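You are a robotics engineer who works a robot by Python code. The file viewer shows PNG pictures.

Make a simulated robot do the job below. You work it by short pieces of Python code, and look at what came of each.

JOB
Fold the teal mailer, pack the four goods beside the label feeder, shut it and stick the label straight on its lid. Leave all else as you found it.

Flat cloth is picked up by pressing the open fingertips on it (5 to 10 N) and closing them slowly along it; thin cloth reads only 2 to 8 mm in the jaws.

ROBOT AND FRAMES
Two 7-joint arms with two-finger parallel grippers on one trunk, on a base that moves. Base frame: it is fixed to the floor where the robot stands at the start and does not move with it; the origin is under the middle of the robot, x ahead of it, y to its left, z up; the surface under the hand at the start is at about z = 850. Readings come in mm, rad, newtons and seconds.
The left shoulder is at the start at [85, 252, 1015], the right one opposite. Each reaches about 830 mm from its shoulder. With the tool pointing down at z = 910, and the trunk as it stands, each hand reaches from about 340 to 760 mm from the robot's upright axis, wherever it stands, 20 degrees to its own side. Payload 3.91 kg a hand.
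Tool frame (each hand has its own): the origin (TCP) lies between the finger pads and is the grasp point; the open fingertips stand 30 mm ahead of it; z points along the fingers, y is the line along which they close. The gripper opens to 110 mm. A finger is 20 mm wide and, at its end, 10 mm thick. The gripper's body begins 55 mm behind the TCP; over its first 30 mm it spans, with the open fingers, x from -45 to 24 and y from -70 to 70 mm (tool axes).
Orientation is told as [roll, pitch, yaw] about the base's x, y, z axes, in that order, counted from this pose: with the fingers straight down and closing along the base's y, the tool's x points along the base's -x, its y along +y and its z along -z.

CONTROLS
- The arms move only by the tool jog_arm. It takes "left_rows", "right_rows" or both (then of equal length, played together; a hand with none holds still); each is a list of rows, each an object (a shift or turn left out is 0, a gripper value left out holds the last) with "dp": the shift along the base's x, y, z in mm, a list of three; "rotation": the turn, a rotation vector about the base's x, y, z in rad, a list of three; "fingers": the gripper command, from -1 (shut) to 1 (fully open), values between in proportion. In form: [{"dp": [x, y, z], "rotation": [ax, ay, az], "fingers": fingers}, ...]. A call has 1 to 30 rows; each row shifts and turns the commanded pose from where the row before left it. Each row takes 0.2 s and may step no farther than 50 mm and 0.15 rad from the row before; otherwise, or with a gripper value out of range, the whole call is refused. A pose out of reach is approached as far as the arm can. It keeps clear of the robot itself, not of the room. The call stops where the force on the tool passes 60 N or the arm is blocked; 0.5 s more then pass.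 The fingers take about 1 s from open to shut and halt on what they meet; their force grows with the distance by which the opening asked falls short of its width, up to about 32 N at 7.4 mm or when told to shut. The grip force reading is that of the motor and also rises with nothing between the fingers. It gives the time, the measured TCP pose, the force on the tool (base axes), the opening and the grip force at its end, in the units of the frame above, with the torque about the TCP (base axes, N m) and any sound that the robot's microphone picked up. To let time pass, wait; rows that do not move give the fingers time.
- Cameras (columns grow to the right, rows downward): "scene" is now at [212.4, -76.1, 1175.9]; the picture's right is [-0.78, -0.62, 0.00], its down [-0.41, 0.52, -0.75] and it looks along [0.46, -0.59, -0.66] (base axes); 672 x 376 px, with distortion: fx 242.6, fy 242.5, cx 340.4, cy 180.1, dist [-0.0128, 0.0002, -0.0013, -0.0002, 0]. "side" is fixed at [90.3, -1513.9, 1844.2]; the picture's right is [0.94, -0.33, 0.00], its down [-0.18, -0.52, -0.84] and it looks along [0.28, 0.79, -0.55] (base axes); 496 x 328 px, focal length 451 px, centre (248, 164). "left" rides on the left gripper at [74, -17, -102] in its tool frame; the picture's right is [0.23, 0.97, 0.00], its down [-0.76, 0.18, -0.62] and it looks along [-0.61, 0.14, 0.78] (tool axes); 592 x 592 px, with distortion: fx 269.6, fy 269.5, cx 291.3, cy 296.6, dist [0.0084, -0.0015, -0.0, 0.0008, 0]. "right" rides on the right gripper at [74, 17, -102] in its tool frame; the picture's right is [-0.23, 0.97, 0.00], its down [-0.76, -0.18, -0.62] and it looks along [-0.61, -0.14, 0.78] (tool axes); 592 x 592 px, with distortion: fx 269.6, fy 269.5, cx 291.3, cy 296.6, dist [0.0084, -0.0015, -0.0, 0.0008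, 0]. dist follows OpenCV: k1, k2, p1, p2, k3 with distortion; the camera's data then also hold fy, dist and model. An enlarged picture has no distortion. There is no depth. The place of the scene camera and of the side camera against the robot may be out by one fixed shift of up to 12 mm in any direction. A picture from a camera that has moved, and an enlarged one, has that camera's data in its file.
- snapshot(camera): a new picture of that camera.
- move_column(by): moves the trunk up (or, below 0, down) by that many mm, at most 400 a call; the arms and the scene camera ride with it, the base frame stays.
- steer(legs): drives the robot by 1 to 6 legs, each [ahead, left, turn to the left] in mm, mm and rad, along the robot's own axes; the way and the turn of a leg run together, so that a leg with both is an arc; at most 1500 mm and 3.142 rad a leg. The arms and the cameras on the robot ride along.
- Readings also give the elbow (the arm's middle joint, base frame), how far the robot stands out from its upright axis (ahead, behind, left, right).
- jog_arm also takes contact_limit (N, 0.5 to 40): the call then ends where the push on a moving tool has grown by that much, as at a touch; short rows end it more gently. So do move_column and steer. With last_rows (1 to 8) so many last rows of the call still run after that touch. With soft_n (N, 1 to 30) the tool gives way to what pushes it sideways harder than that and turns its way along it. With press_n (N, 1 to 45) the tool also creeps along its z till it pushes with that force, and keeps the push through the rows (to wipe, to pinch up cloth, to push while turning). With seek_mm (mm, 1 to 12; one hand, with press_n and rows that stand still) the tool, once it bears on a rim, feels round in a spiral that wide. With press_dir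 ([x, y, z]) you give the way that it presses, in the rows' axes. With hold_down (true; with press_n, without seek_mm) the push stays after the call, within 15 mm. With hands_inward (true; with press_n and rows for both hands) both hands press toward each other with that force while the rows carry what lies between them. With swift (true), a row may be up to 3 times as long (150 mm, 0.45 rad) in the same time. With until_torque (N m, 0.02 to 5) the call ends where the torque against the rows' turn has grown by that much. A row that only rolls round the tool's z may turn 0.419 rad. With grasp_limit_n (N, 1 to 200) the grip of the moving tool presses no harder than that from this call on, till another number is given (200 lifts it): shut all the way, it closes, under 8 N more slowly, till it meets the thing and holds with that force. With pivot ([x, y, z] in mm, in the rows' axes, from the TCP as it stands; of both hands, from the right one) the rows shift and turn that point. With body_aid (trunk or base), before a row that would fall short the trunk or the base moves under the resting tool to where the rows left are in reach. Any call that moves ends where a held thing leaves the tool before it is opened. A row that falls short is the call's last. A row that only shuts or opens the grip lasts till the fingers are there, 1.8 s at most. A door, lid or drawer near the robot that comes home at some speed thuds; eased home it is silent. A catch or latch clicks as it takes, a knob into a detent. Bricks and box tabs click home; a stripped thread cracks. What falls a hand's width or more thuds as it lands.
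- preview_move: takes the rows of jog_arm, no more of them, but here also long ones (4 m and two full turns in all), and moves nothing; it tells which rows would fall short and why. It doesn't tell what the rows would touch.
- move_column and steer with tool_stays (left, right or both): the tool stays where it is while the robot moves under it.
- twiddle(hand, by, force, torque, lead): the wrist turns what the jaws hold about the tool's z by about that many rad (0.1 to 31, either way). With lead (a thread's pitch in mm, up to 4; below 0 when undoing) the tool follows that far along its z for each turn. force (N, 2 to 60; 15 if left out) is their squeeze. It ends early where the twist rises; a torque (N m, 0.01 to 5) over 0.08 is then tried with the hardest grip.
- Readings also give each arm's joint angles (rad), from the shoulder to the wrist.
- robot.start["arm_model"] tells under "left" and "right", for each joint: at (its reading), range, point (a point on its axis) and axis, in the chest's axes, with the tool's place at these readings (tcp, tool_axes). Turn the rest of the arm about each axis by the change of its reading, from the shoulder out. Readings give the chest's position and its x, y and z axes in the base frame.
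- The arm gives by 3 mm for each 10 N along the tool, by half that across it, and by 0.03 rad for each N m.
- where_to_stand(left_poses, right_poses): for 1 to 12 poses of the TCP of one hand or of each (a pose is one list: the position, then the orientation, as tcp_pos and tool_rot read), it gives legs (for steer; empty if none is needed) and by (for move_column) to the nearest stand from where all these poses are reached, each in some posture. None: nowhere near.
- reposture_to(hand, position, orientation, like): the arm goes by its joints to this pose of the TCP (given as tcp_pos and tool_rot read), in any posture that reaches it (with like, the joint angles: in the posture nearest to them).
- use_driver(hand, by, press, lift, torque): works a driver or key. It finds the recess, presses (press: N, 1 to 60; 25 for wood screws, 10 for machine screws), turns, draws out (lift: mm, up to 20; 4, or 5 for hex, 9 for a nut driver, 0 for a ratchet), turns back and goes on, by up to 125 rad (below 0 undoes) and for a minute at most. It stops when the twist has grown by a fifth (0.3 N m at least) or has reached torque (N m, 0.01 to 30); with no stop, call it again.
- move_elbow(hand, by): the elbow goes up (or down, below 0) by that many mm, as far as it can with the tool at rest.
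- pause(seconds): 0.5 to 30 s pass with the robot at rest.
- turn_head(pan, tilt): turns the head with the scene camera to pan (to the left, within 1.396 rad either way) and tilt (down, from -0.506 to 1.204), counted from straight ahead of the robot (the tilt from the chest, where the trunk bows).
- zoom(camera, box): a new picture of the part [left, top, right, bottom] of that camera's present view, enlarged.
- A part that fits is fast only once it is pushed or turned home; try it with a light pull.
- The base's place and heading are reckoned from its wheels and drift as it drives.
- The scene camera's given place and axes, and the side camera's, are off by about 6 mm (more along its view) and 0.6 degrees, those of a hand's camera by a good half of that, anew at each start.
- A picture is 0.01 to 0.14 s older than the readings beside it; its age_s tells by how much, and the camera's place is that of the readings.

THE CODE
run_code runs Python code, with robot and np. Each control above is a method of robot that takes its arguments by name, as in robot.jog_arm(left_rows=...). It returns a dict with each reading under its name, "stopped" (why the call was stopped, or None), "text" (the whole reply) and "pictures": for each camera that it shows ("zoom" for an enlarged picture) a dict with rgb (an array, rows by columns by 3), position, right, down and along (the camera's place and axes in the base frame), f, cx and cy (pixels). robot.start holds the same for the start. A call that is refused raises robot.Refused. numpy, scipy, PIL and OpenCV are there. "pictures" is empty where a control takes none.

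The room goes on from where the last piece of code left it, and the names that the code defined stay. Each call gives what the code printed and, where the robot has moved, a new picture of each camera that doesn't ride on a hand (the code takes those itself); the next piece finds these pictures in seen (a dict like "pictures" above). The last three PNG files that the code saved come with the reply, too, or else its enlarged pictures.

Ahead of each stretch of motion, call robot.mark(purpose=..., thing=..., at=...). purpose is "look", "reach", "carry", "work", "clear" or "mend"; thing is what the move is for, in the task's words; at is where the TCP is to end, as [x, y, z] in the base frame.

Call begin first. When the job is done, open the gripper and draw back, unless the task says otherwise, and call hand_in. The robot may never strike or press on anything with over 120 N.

Request:
begin()

```text
The code runs in /workdir/runs/start0.
time_s: 0.0
left_tcp_pos: [431.2, -23.8, 1082.1]
left_tool_rot: [0.0, -0.002, -0.001]
left_force: [1.0, -0.8, -0.5]
left_ft_torque: [0.0, 0.01, -0.03]
left_width: 110.0
left_grip_force: 0.1
left_joint angles: [2.505, 0.073, -1.161, 1.485, -1.253, 2.011, -1.59]
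left_elbow: [395.1, 246.9, 1134.0]
right_tcp_pos: [354.1, -483.2, 1039.1]
right_tool_rot: [0.0, 0.0, -0.002]
right_force: [0.6, 1.1, 0.6]
right_ft_torque: [0.0, 0.01, -0.02]
right_width: 109.9
right_grip_force: 0.1
right_joint angles: [0.976, 2.056, -0.047, 1.93, 2.124, -1.717, 0.298]
right_elbow: [58.0, -544.1, 1170.3]
trunk travel left (down, up): [-275.0, 239.0]
robot x, y, heading: [1.6, -0.2, -0.0]
stands out: [488.0, 319.0, 320.0, 622.0]
chest position: [67.9, 0.0, 1026.5]
chest axes: [[0.82, 0.0, -0.5723], [0.0, 1.0, 0.0], [0.5723, 0.0, 0.82]]
head pan, tilt: [-0.899, 0.726]
at 0 s; pictures: scene, side
```

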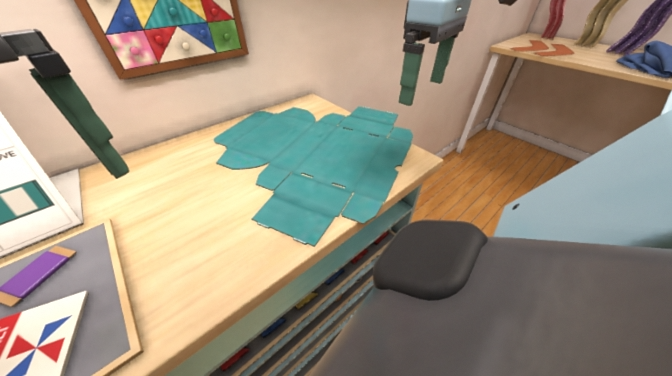

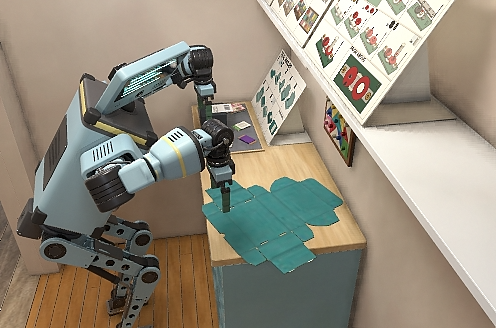

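```python
from PIL import Image
import cv2, json
print(robot.start.keys())
print({k:v for k,v in robot.start.items() if k not in('pictures','text')})
def save(p,name,scale=1):
    im=Image.fromarray(np.asarray(p['rgb']).astype(np.uint8))
    if scale!=1: im=im.resize((int(im.width*scale),int(im.height*scale)),Image.LANCZOS)
    im.save(name)
r=robot.zoom(camera='side',box=[250,40,320,150]); print(r['text']); save(r['pictures']['zoom'],'a.png')
r=robot.snapshot(camera='left'); print({k:v for k,v in r['pictures']['left'].items() if k!='rgb'}); save(r['pictures']['left'],'b.png',1.5)
r=robot.snapshot(camera='right'); save(r['pictures']['right'],'c.png',1.5)
```

```text
dict_keys(['stopped', 'text', 'time_s', 'left_tcp_pos', 'left_tool_rot', 'left_force', 'left_ft_torque', 'left_width', 'left_grip_force', 'left_joint angles', 'left_elbow', 'right_tcp_pos', 'right_tool_rot', 'right_force', 'right_ft_torque', 'right_width', 'right_grip_force', 'right_joint angles', 'right_elbow', 'trunk travel left (down, up)', 'robot x, y, heading', 'stands out', 'chest position', 'chest axes', 'head pan, tilt', 'pictures', 'arm_model'])
{'stopped': None, 'time_s': 0.0, 'left_tcp_pos': [431.2, -23.8, 1082.1], 'left_tool_rot': [0.0, -0.002, -0.001], 'left_force': [1.0, -0.8, -0.5], 'left_ft_torque': [0.0, 0.01, -0.03], 'left_width': 110.0, 'left_grip_force': 0.1, 'left_joint angles': [2.505, 0.073, -1.161, 1.485, -1.253, 2.011, -1.59], 'left_elbow': [395.1, 246.9, 1134.0], 'right_tcp_pos': [354.1, -483.2, 1039.1], 'right_tool_rot': [0.0, 0.0, -0.002], 'right_force': [0.6, 1.1, 0.6], 'right_ft_torque': [0.0, 0.01, -0.02], 'right_width': 109.9, 'right_grip_force': 0.1, 'right_joint angles': [0.976, 2.056, -0.047, 1.93, 2.124, -1.717, 0.298], 'right_elbow': [58.0, -544.1, 1170.3], 'trunk travel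 left (down, up)': [-275.0, 239.0], 'robot x, y, heading': [1.6, -0.2, -0.0], 'stands out': [488.0, 319.0, 320.0, 622.0], 'chest position': [67.9, 0.0, 1026.5], 'chest axes': [[0.82, 0.0, -0.5723], [0.0, 1.0, 0.0], [0.5723, 0.0, 0.82]], 'head pan, tilt': [-0.899, 0.726], 'arm_model': {'left': {'at': [2.5042, 0.074, -1.16064, 1.4858, -1.2535, 2.00992, -1.59034], 'range': [[-1.15192, 2.96706], [-0.40143, 2.56563], [-2.56563, 2.56563], [0.03491, 2.51327], [-2.86234, 2.86234], [-2.00713, 2.00713], [-3.00197, 3.00197]], 'point': [[20.0, 182.0, 0.0], [20.0, 252.0, 0.0], [79.3, 259.4, 80.0], [209.1, 249.2, 275.5], [205.1, 164.7, 333.9], [157.3, -24.3, 408.9], [188.8, -24.3, 363.8]], 'axis': [[0.0, -1.0, 0.0], [-0.8036, 0.0, 0.5951], [-0.5935, -0.0739, -0.8014], [0.7545, -0.3976, -0.5221], [0.2287, 0.905, -0.3587], [0.8199, 0.0196, 0.5722], [-0.5723, -0.0001, 0.82]], 'slides': [False, False, False, False, False, False, False], 'tcp': [266.0, -24.3, 253.1], 'tool_axes': [[-0.82, -0.0001, -0.5723], [-0.0001, 1.0, 0.0001], [0.5723, 0.0001, -0.82]]}, 'right': {'at': [0.97599, 2.05635, -0.04695, 1.93016, 2.12441, -1.71688, 0.29793], 'range': [[-1.15192, 2.96706], [-0.40143, 2.56563], [-2.56563, 2.56563], [0.03491, 2.51327], [-2.86234, 2.86234], [-2.00713, 2.00713], [-3.00197, 3.00197]], 'point': [[20.0, -182.0, 0.0], [20.0, -252.0, 0.0], [-18.6, -340.3, 26.1], [-90.8, -547.0, 111.2], [-27.4, -543.5, 191.9], [117.2, -482.8, 330.0], [148.7, -482.8, 284.9]], 'axis': [[0.0, -1.0, 0.0], [-0.5603, 0.0, -0.8283], [-0.3865, -0.8844, 0.2615], [-0.7055, 0.4662, 0.5339], [0.692, 0.2906, 0.6608], [0.2409, -0.9559, 0.1681], [0.5724, 0.0001, -0.8199]], 'slides': [False, False, False, False, False, False, False], 'tcp': [226.0, -482.8, 174.2], 'tool_axes': [[-0.8199, -0.0003, -0.5724], [-0.0003, 1.0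, -0.0001], [0.5724, 0.0001, -0.8199]]}}}
2.98 times; it has an f, cx and cy of its own
{'position': array([ 356.7,  -42. , 1183.4]), 'right': array([-2.267e-01,  9.739e-01, -2.000e-04]), 'down': array([0.7621, 0.1775, 0.6227]), 'along': array([ 0.6064,  0.1411, -0.7825]), 'f': 269.6, 'cx': 291.3, 'cy': 296.6, 'fy': 269.5, 'dist': array([ 0.0084, -0.0015, -0.    ,  0.0008,  0.    ]), 'model': 'radial', 'age_s': 0.035}
at 0 s; pictures: a.png, b.png, c.png
```

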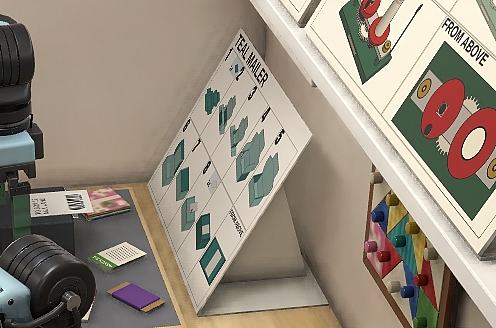

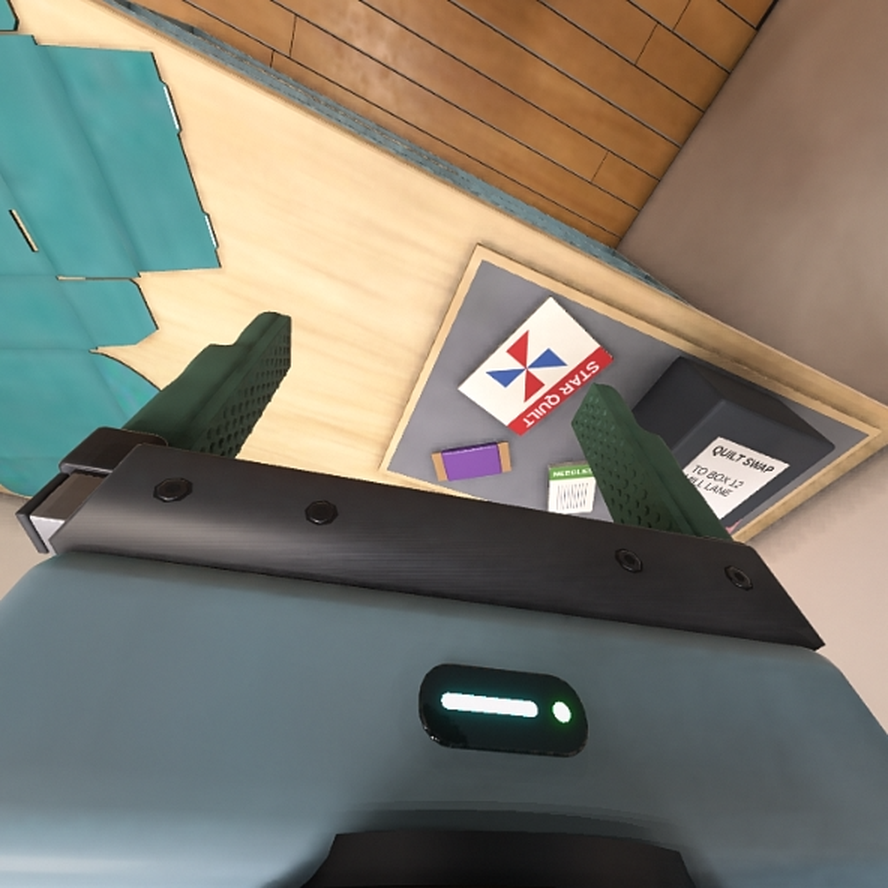

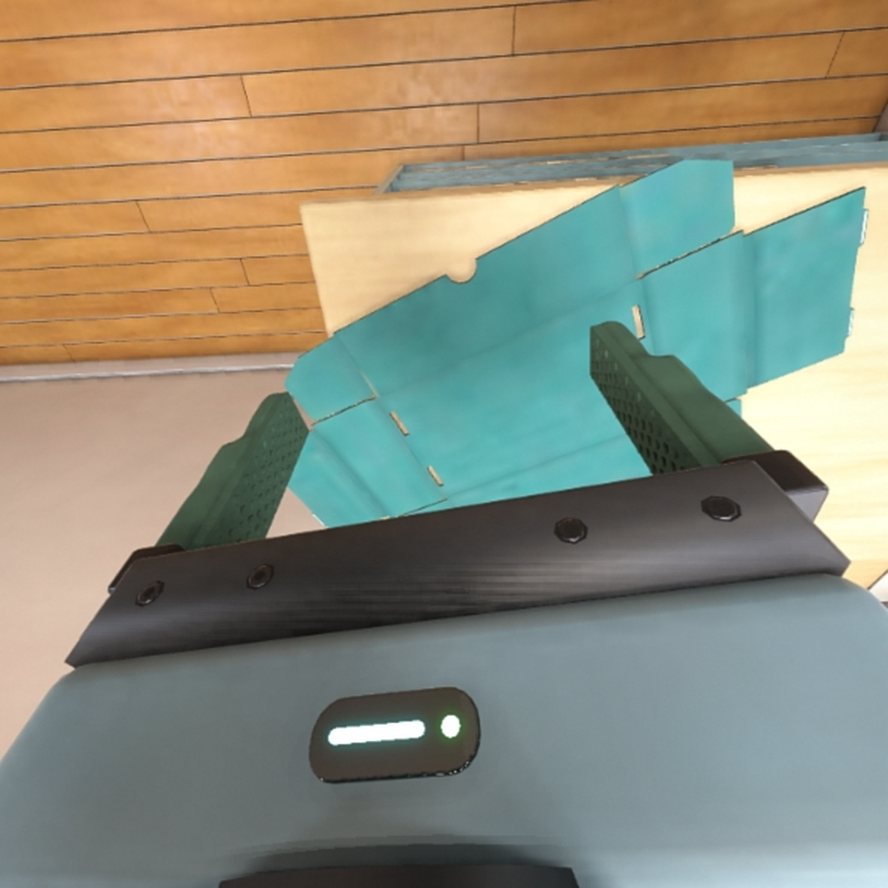

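```python
r=robot.zoom(camera='scene',box=[200,90,430,255]); z=r['pictures']['zoom']; print({k:v for k,v in z.items() if k!='rgb'}); save(z,'a.png',2)
scene0=robot.snapshot(camera='scene')['pictures']['scene']; scene0z=z
r=robot.zoom(camera='side',box=[190,165,360,280]); z=r['pictures']['zoom']; side0z=z; save(z,'b.png',2)
r=robot.zoom(camera='side',box=[255,45,320,150]); z=r['pictures']['zoom']; save(z,'c.png',2)
right0=robot.snapshot(camera='right')['pictures']['right']; left0=robot.snapshot(camera='left')['pictures']['left']
```

```text
{'position': array([ 212.4,  -76.1, 1175.9]), 'right': array([-0.7829, -0.6221,  0.    ]), 'down': array([-0.4134,  0.5202, -0.7473]), 'along': array([ 0.4649, -0.5851, -0.6645]), 'f': 551.8, 'cx': 394.3, 'cy': 205.7, 'age_s': 0.024}
at 0 s; pictures: a.png, b.png, c.png
```

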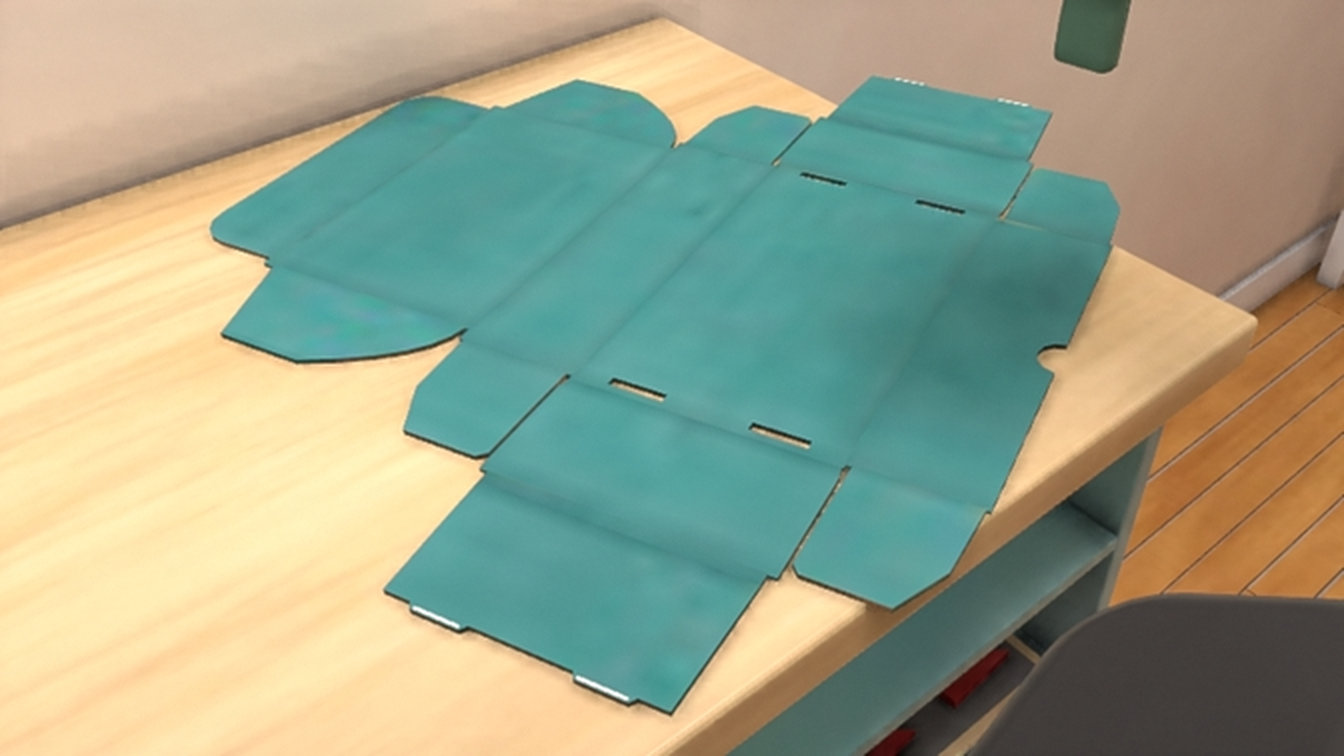

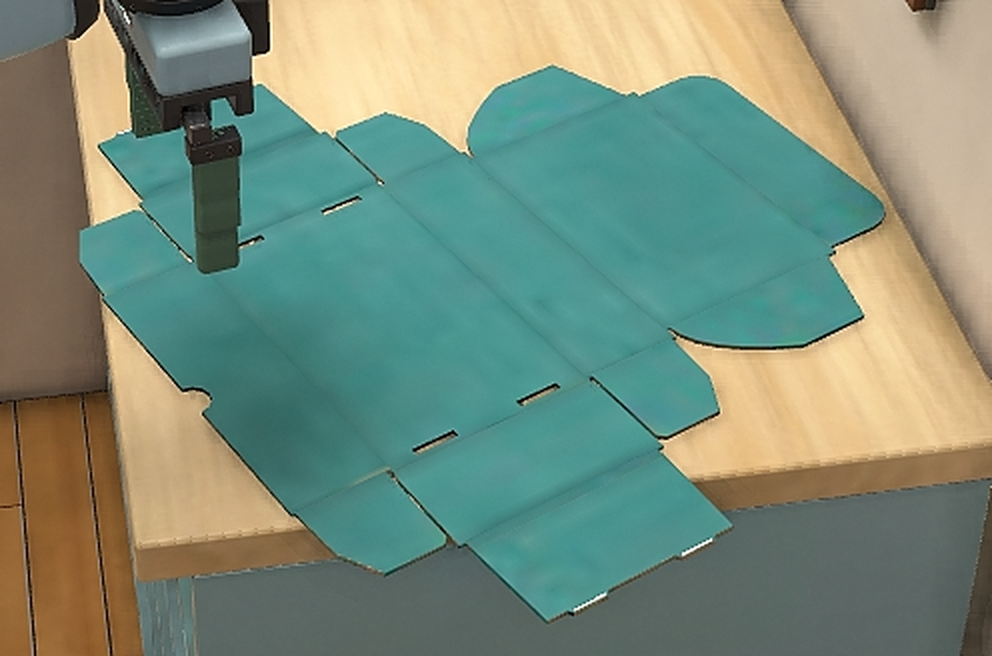

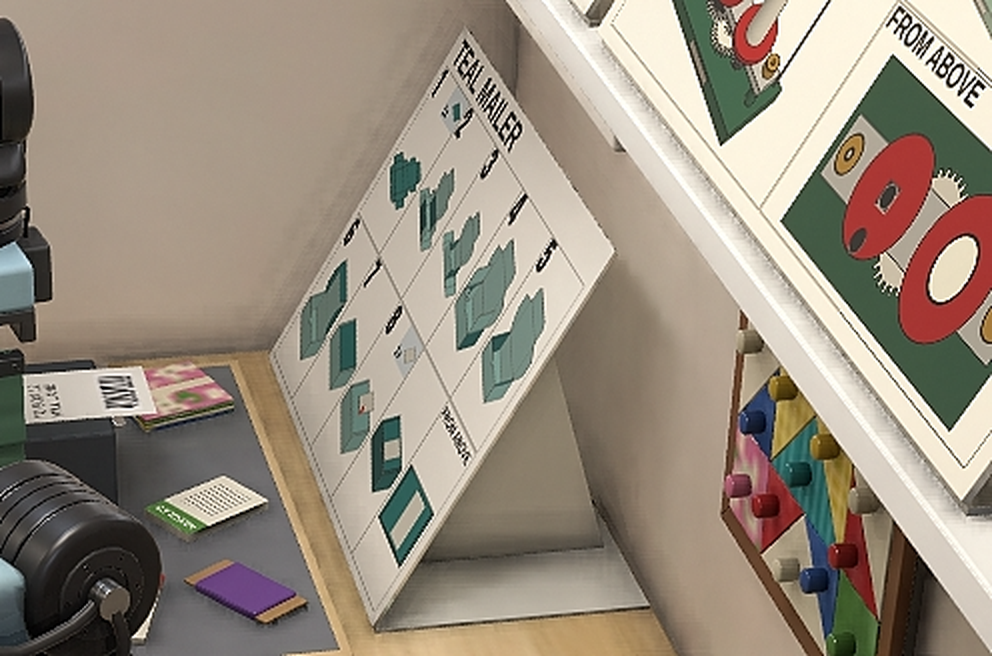

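```python
robot.mark(purpose='look',thing='instruction sheet and goods',at=[431,-24,1082])
r=robot.turn_head(pan=0.5,tilt=0.55); print(r['text'])
```

```text
time_s: 1.9
left_tcp_pos: [431.2, -23.8, 1082.1]
left_tool_rot: [0.0, -0.002, -0.001]
left_force: [-0.7, -0.4, 0.7]
left_ft_torque: [-0.02, 0.03, 0.01]
left_width: 110.0
left_grip_force: 0.1
left_joint angles: [2.505, 0.073, -1.161, 1.485, -1.253, 2.011, -1.59]
left_elbow: [395.1, 246.9, 1134.0]
right_tcp_pos: [354.1, -483.2, 1039.1]
right_tool_rot: [0.0, 0.0, -0.002]
right_force: [0.0, 1.0, 0.7]
right_ft_torque: [-0.01, -0.01, 0.01]
right_width: 109.9
right_grip_force: 0.1
right_joint angles: [0.976, 2.056, -0.047, 1.93, 2.124, -1.717, 0.298]
right_elbow: [58.0, -544.1, 1170.3]
trunk travel left (down, up): [-275.0, 239.0]
robot x, y, heading: [1.6, -0.2, -0.0]
stands out: [488.0, 319.0, 320.0, 622.0]
chest position: [67.9, 0.0, 1026.5]
chest axes: [[0.82, 0.0, -0.5723], [0.0, 1.0, 0.0], [0.5723, 0.0, 0.82]]
head pan, tilt: [0.497, 0.552]
at 2 s; pictures: scene, side
```

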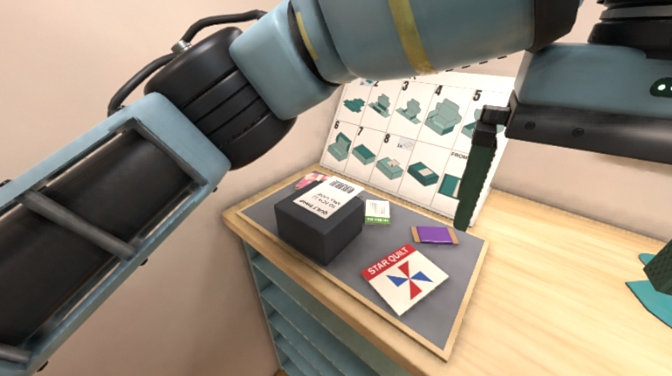

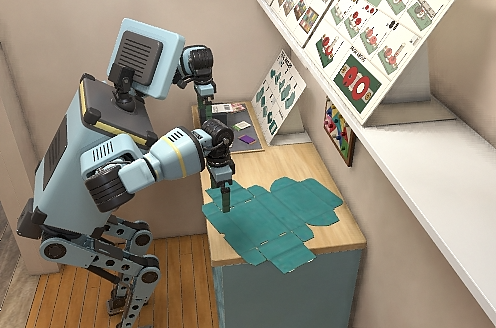

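```python
r=robot.zoom(camera='scene',box=[320,70,440,137]); z=r['pictures']['zoom']; save(z,'a.png',2)
r=robot.zoom(camera='scene',box=[320,125,480,215]); z=r['pictures']['zoom']; save(z,'b.png',2)
r=robot.zoom(camera='scene',box=[230,160,500,330]); z=r['pictures']['zoom']; save(z,'c.png',2); goods_z=z
scene1=robot.snapshot(camera='scene')['pictures']['scene']
```

```text
at 2 s; pictures: a.png, b.png, c.png
```

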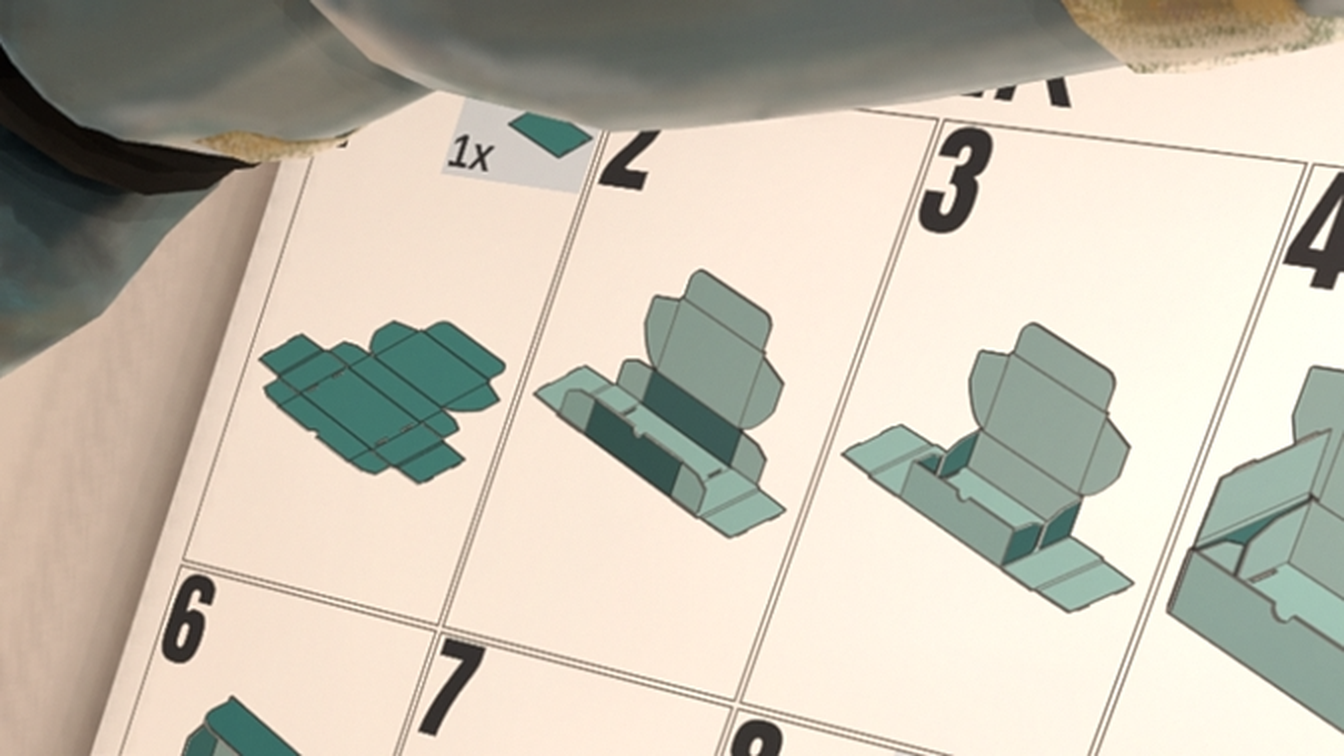

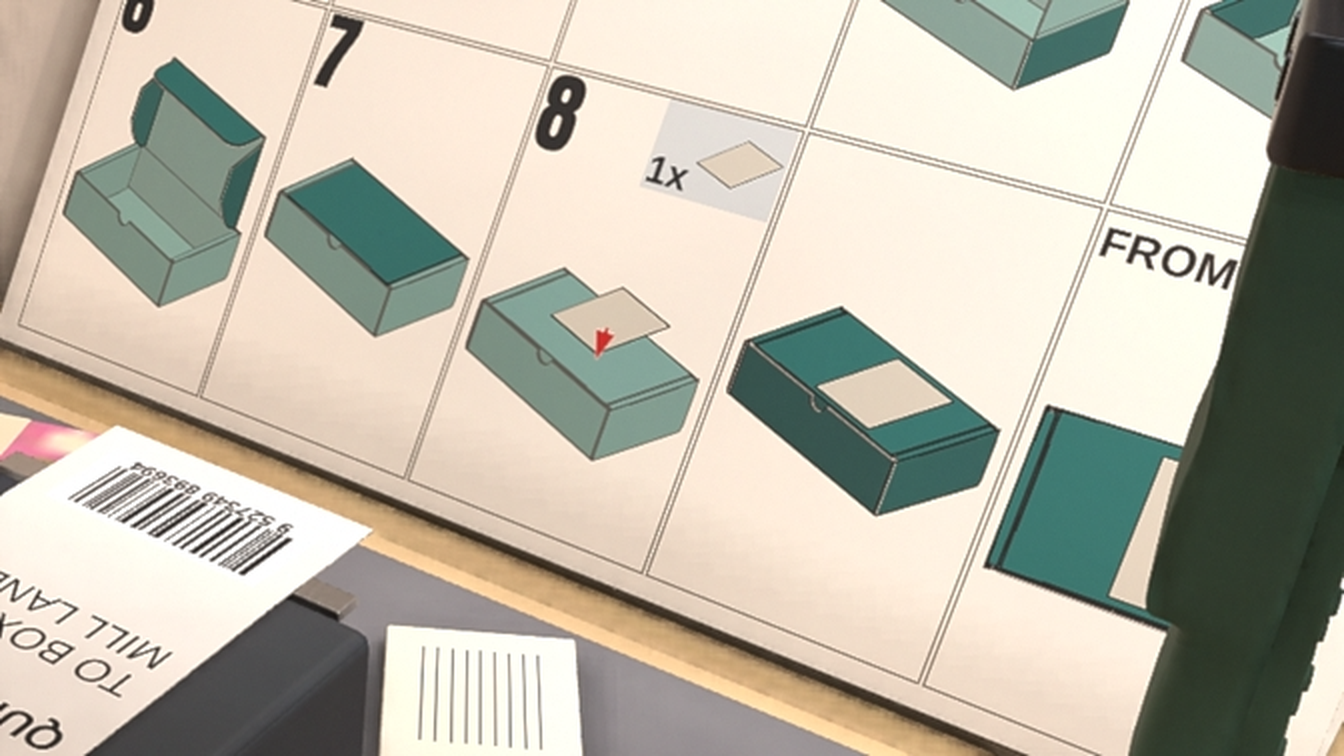

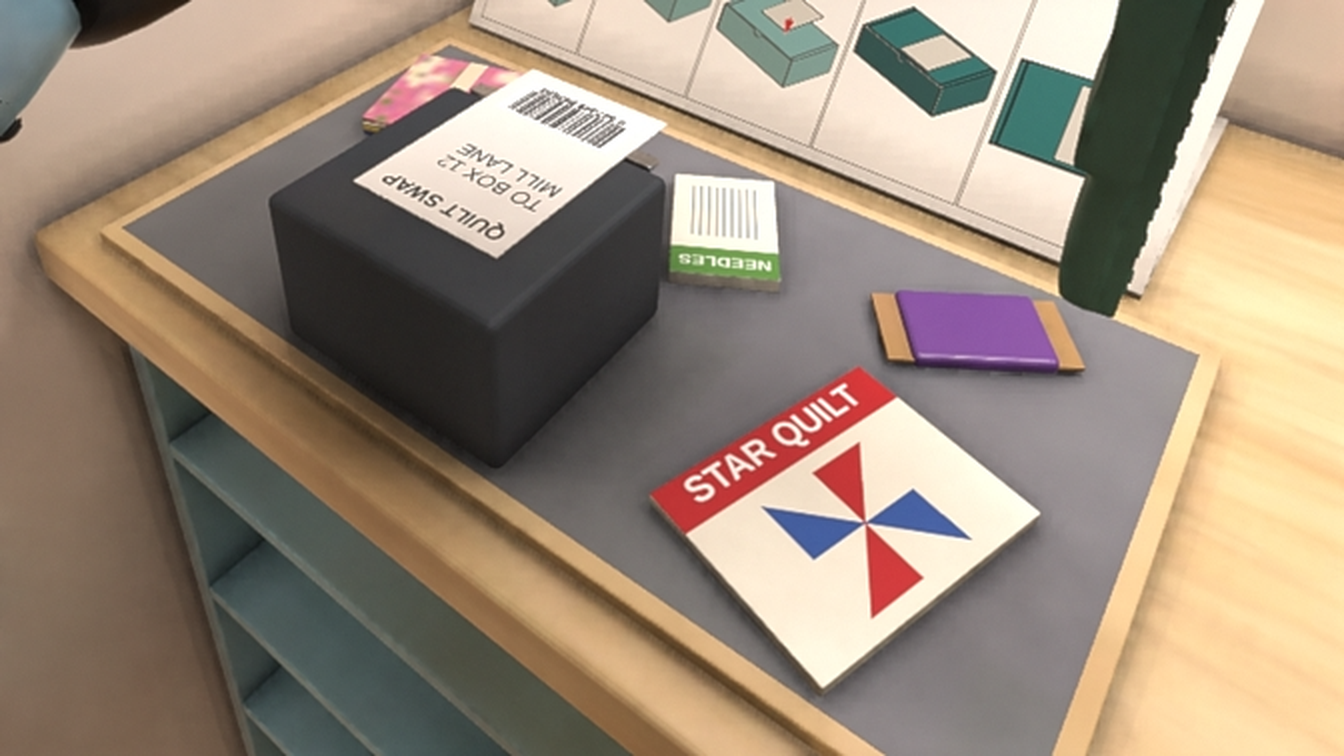

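```python
r=robot.zoom(camera='scene',box=[390,85,500,147]); z=r['pictures']['zoom']; save(z,'a.png',2)
r=robot.zoom(camera='scene',box=[318,125,400,175]); z=r['pictures']['zoom']; save(z,'b.png',2)
r=robot.zoom(camera='side',box=[255,85,305,138]); z=r['pictures']['zoom']; save(z,'c.png',2)
```

```text
at 2 s; pictures: a.png, b.png, c.png
```

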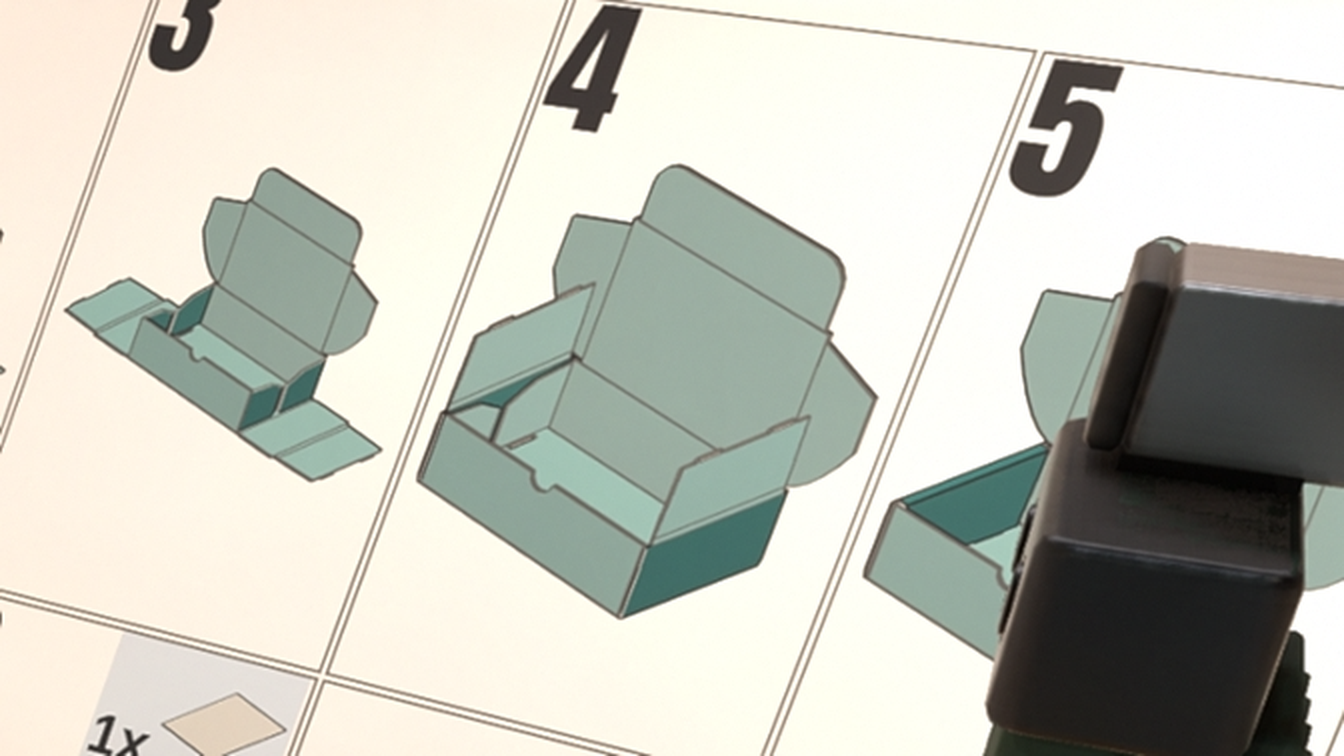

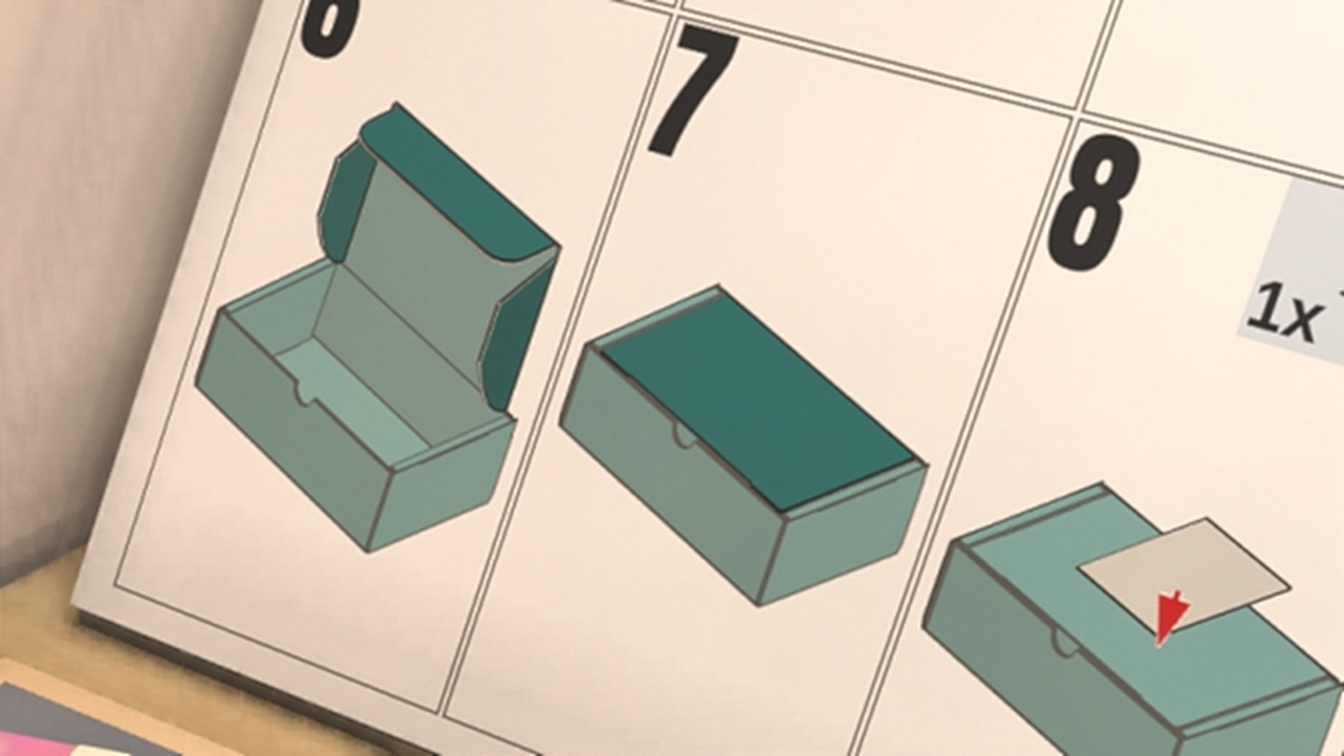

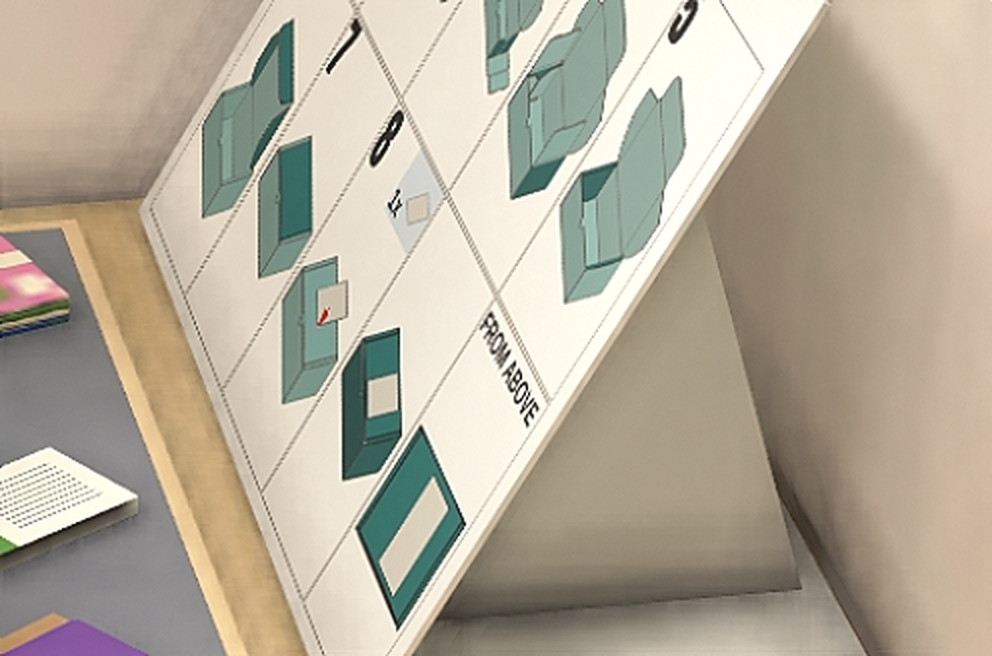

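```python
from scipy.spatial.transform import Rotation as Rot
from PIL import ImageDraw
def camK(p):
    f=p['f']; fy=p.get('fy',f)
    return np.array([[f,0,p['cx']],[0,fy,p['cy']],[0,0,1.]]), (np.array(p['dist'],float) if p.get('dist') is not None else np.zeros(5))
def camR(p): return np.array([p['right'],p['down'],p['along']],float)
def ray(p,u,v):
    K,d=camK(p); x=cv2.undistortPoints(np.array([[[u,v]]],float),K,d)[0,0]
    w=camR(p).T@np.array([x[0],x[1],1.]); return np.array(p['position'],float),w/np.linalg.norm(w)
def onz(p,u,v,z):
    o,w=ray(p,u,v); return o+w*(z-o[2])/w[2]
def proj(p,P):
    P=np.atleast_2d(np.array(P,float)); K,d=camK(p); c=(P-np.array(p['position']))@camR(p).T
    x=c[:,0]/c[:,2]; y=c[:,1]/c[:,2]; r2=x*x+y*y
    k=1+d[0]*r2+d[1]*r2*r2+d[4]*r2**3
    xd=x*k+2*d[2]*x*y+d[3]*(r2+2*x*x); yd=y*k+d[2]*(r2+2*y*y)+2*d[3]*x*y
    out=np.stack([K[0,0]*xd+K[0,2],K[1,1]*yd+K[1,2]],1); out[c[:,2]<=1]=-1e4
    return out
def tri(obs):
    A=np.zeros((3,3));b=np.zeros(3)
    for p,u,v in obs:
        o,w=ray(p,u,v); M=np.eye(3)-np.outer(w,w); A+=M;b+=M@o
    X=np.linalg.solve(A,b)
    res=[np.linalg.norm(np.cross(X-ray(p,u,v)[0],ray(p,u,v)[1])) for p,u,v in obs]
    return X,np.round(res,1)
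def top(p,x0,x1,y0,y1,z,s=1.5,grid=50,name=None):
    # picture: up = +x, left = +y
    W=int((y1-y0)*s);H=int((x1-x0)*s)
    jj,ii=np.meshgrid(np.arange(W),np.arange(H))
    P=np.stack([x1-ii/s,y1-jj/s,np.full(ii.shape,z,float)],-1).reshape(-1,3)
    uv=proj(p,P).reshape(H,W,2).astype(np.float32)
    im=Image.fromarray(cv2.remap(np.asarray(p['rgb']).astype(np.uint8),uv[...,0],uv[...,1],cv2.INTER_CUBIC))
    d=ImageDraw.Draw(im,'RGBA')
    if grid:
        for x in np.arange(np.ceil(x0/grid)*grid,x1,grid):
            d.line([(0,(x1-x)*s),(W,(x1-x)*s)],fill=(255,0,0,70)); d.text((2,(x1-x)*s),str(int(x)),fill=(255,0,0,255))
        for y in np.arange(np.ceil(y0/grid)*grid,y1,grid):
            d.line([((y1-y)*s,0),((y1-y)*s,H)],fill=(255,0,0,70)); d.text(((y1-y)*s+2,2),str(int(y)),fill=(255,0,0,255))
    if name: im.save(name)
    return im
top(scene0z,250,850,-800,-100,852,name='a.png'); top(side0z,250,850,-800,-100,852,name='b.png'); top(right0,250,850,-800,-100,852,name='c.png')
```

```text
at 2 s; pictures: a.png, b.png, c.png
```

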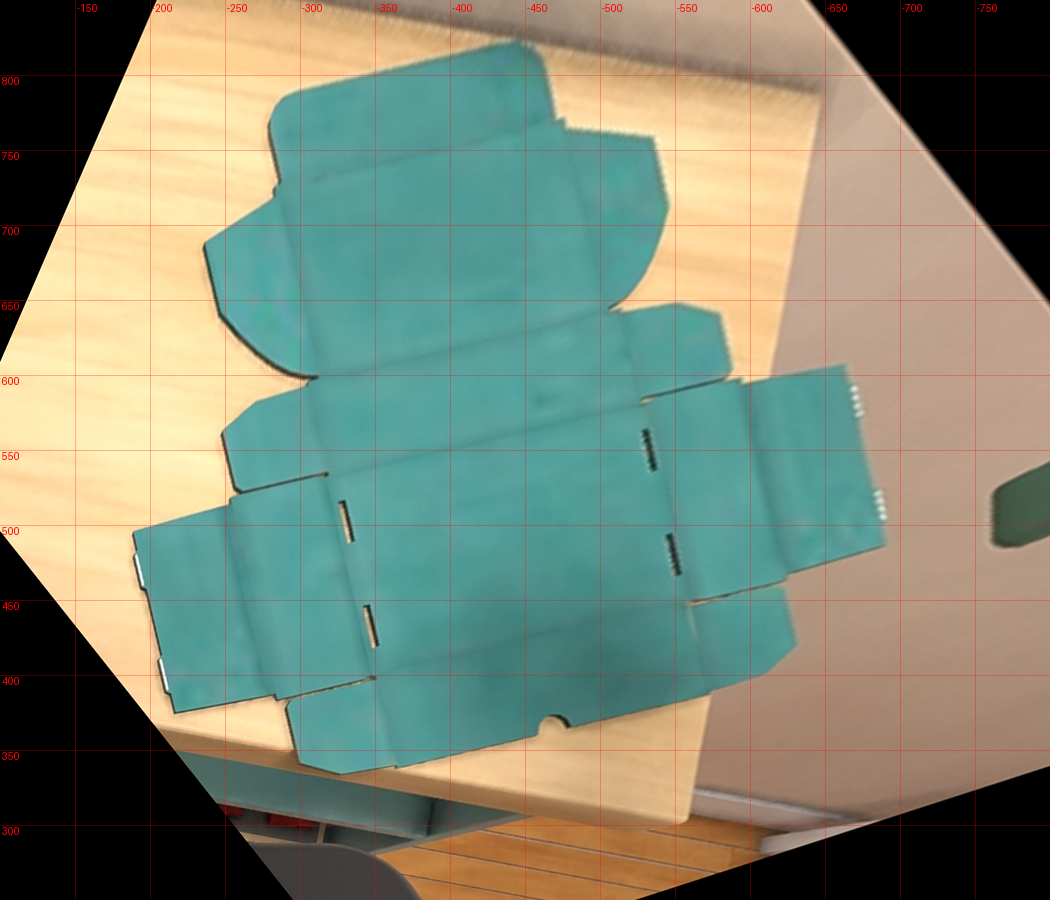

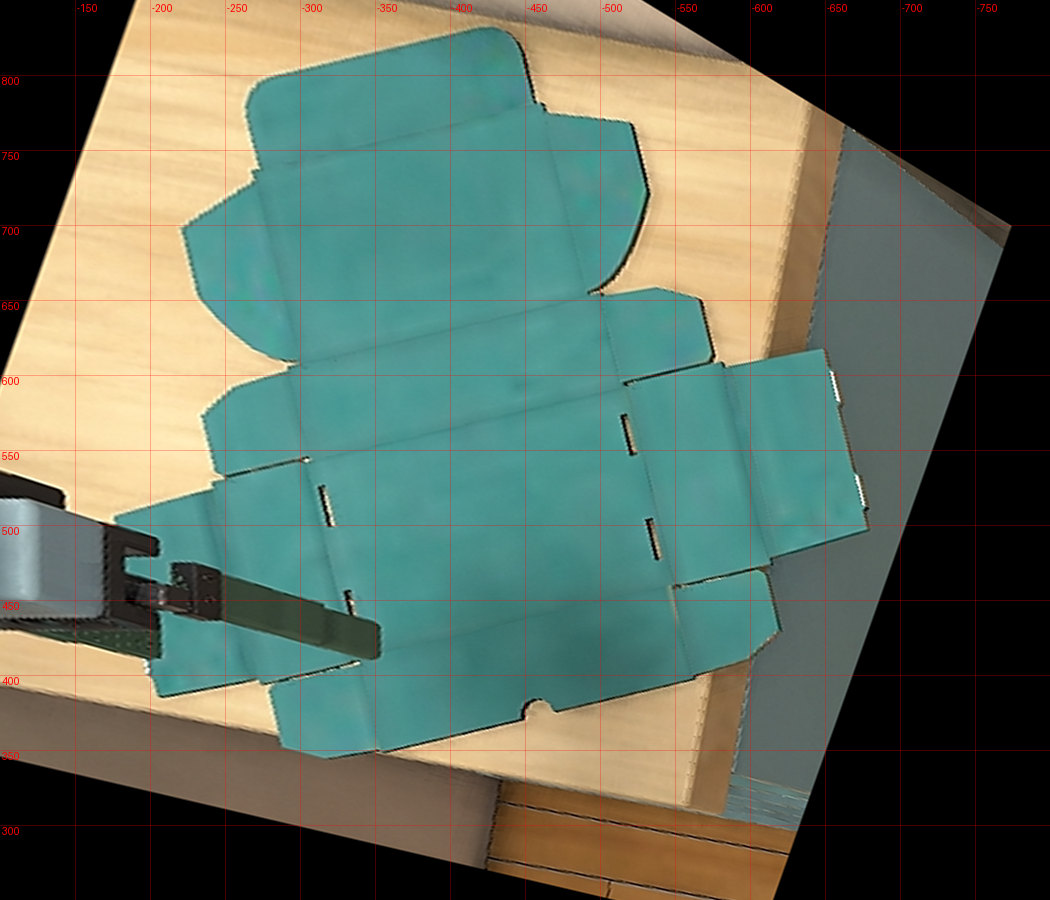

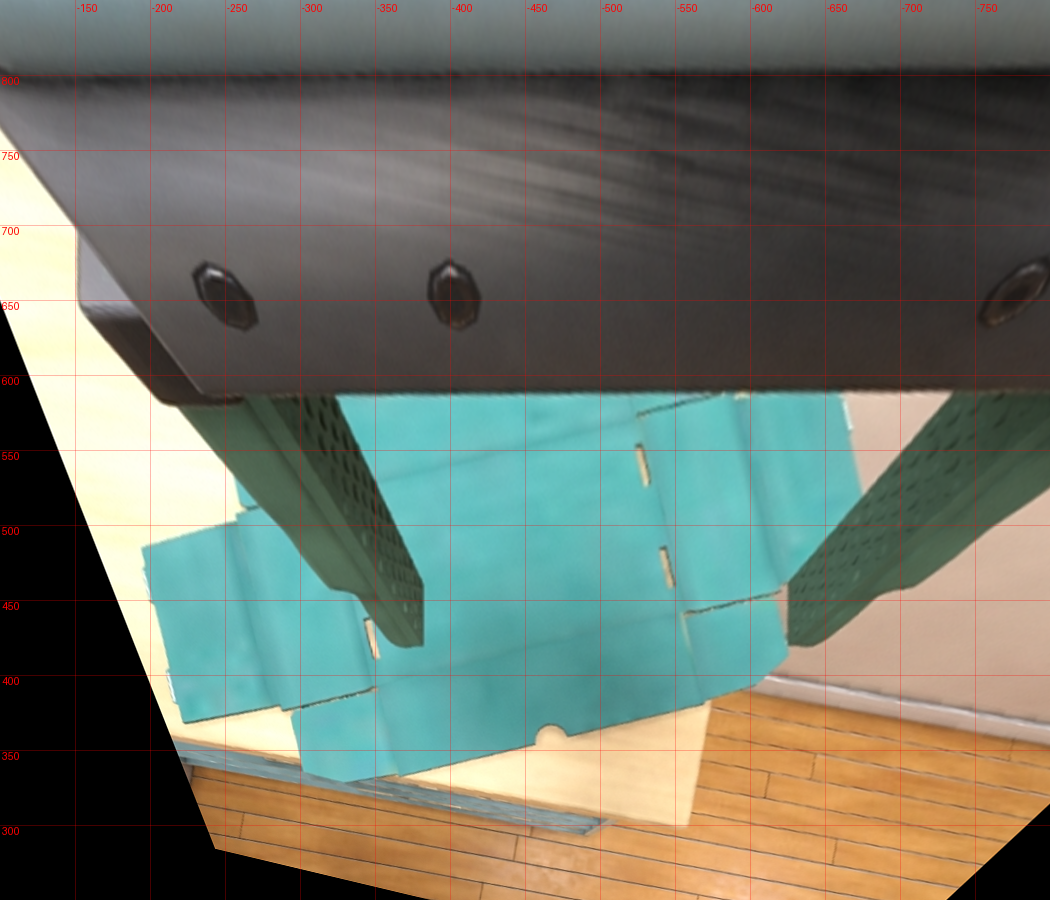

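```python
def topf(p,c,th,u0,u1,v0,v1,z,s=2,grid=20,name=None):
    # frame: u = along heading th (picture up), v = left
    W=int((v1-v0)*s);H=int((u1-u0)*s)
    jj,ii=np.meshgrid(np.arange(W),np.arange(H)); U=u1-ii/s; V=v1-jj/s
    P=np.stack([c[0]+U*np.cos(th)-V*np.sin(th),c[1]+U*np.sin(th)+V*np.cos(th),np.full(ii.shape,z,float)],-1).reshape(-1,3)
    uv=proj(p,P).reshape(H,W,2).astype(np.float32)
    im=Image.fromarray(cv2.remap(np.asarray(p['rgb']).astype(np.uint8),uv[...,0],uv[...,1],cv2.INTER_CUBIC))
    d=ImageDraw.Draw(im,'RGBA')
    if grid:
        for x in np.arange(np.ceil(u0/grid)*grid,u1,grid):
            d.line([(0,(u1-x)*s),(W,(u1-x)*s)],fill=(255,0,0,45)); d.text((2,(u1-x)*s),str(int(x)),fill=(255,0,0,255))
        for y in np.arange(np.ceil(v0/grid)*grid,v1,grid):
            d.line([((v1-y)*s,0),((v1-y)*s,H)],fill=(255,0,0,45)); d.text(((v1-y)*s+2,2),str(int(y)),fill=(255,0,0,255))
    if name: im.save(name)
    return im
topf(side0z,(501,-427),np.radians(13.2),-150,340,-260,260,852,s=2.4,name='a.png')
topf(scene0z,(491,-438),np.radians(12.7),-150,340,-260,260,852,s=2.4,name='b.png')
A=np.array(top(scene1,250,1000,-700,600,852,s=0.9,grid=100)); B=np.array(top(scene0,250,1000,-700,600,852,s=0.9,grid=100))
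A[:,int(0.9*640):]=B[:,int(0.9*640):]; Image.fromarray(A).save('c.png')
```

```text
at 2 s; pictures: a.png, b.png, c.png
```

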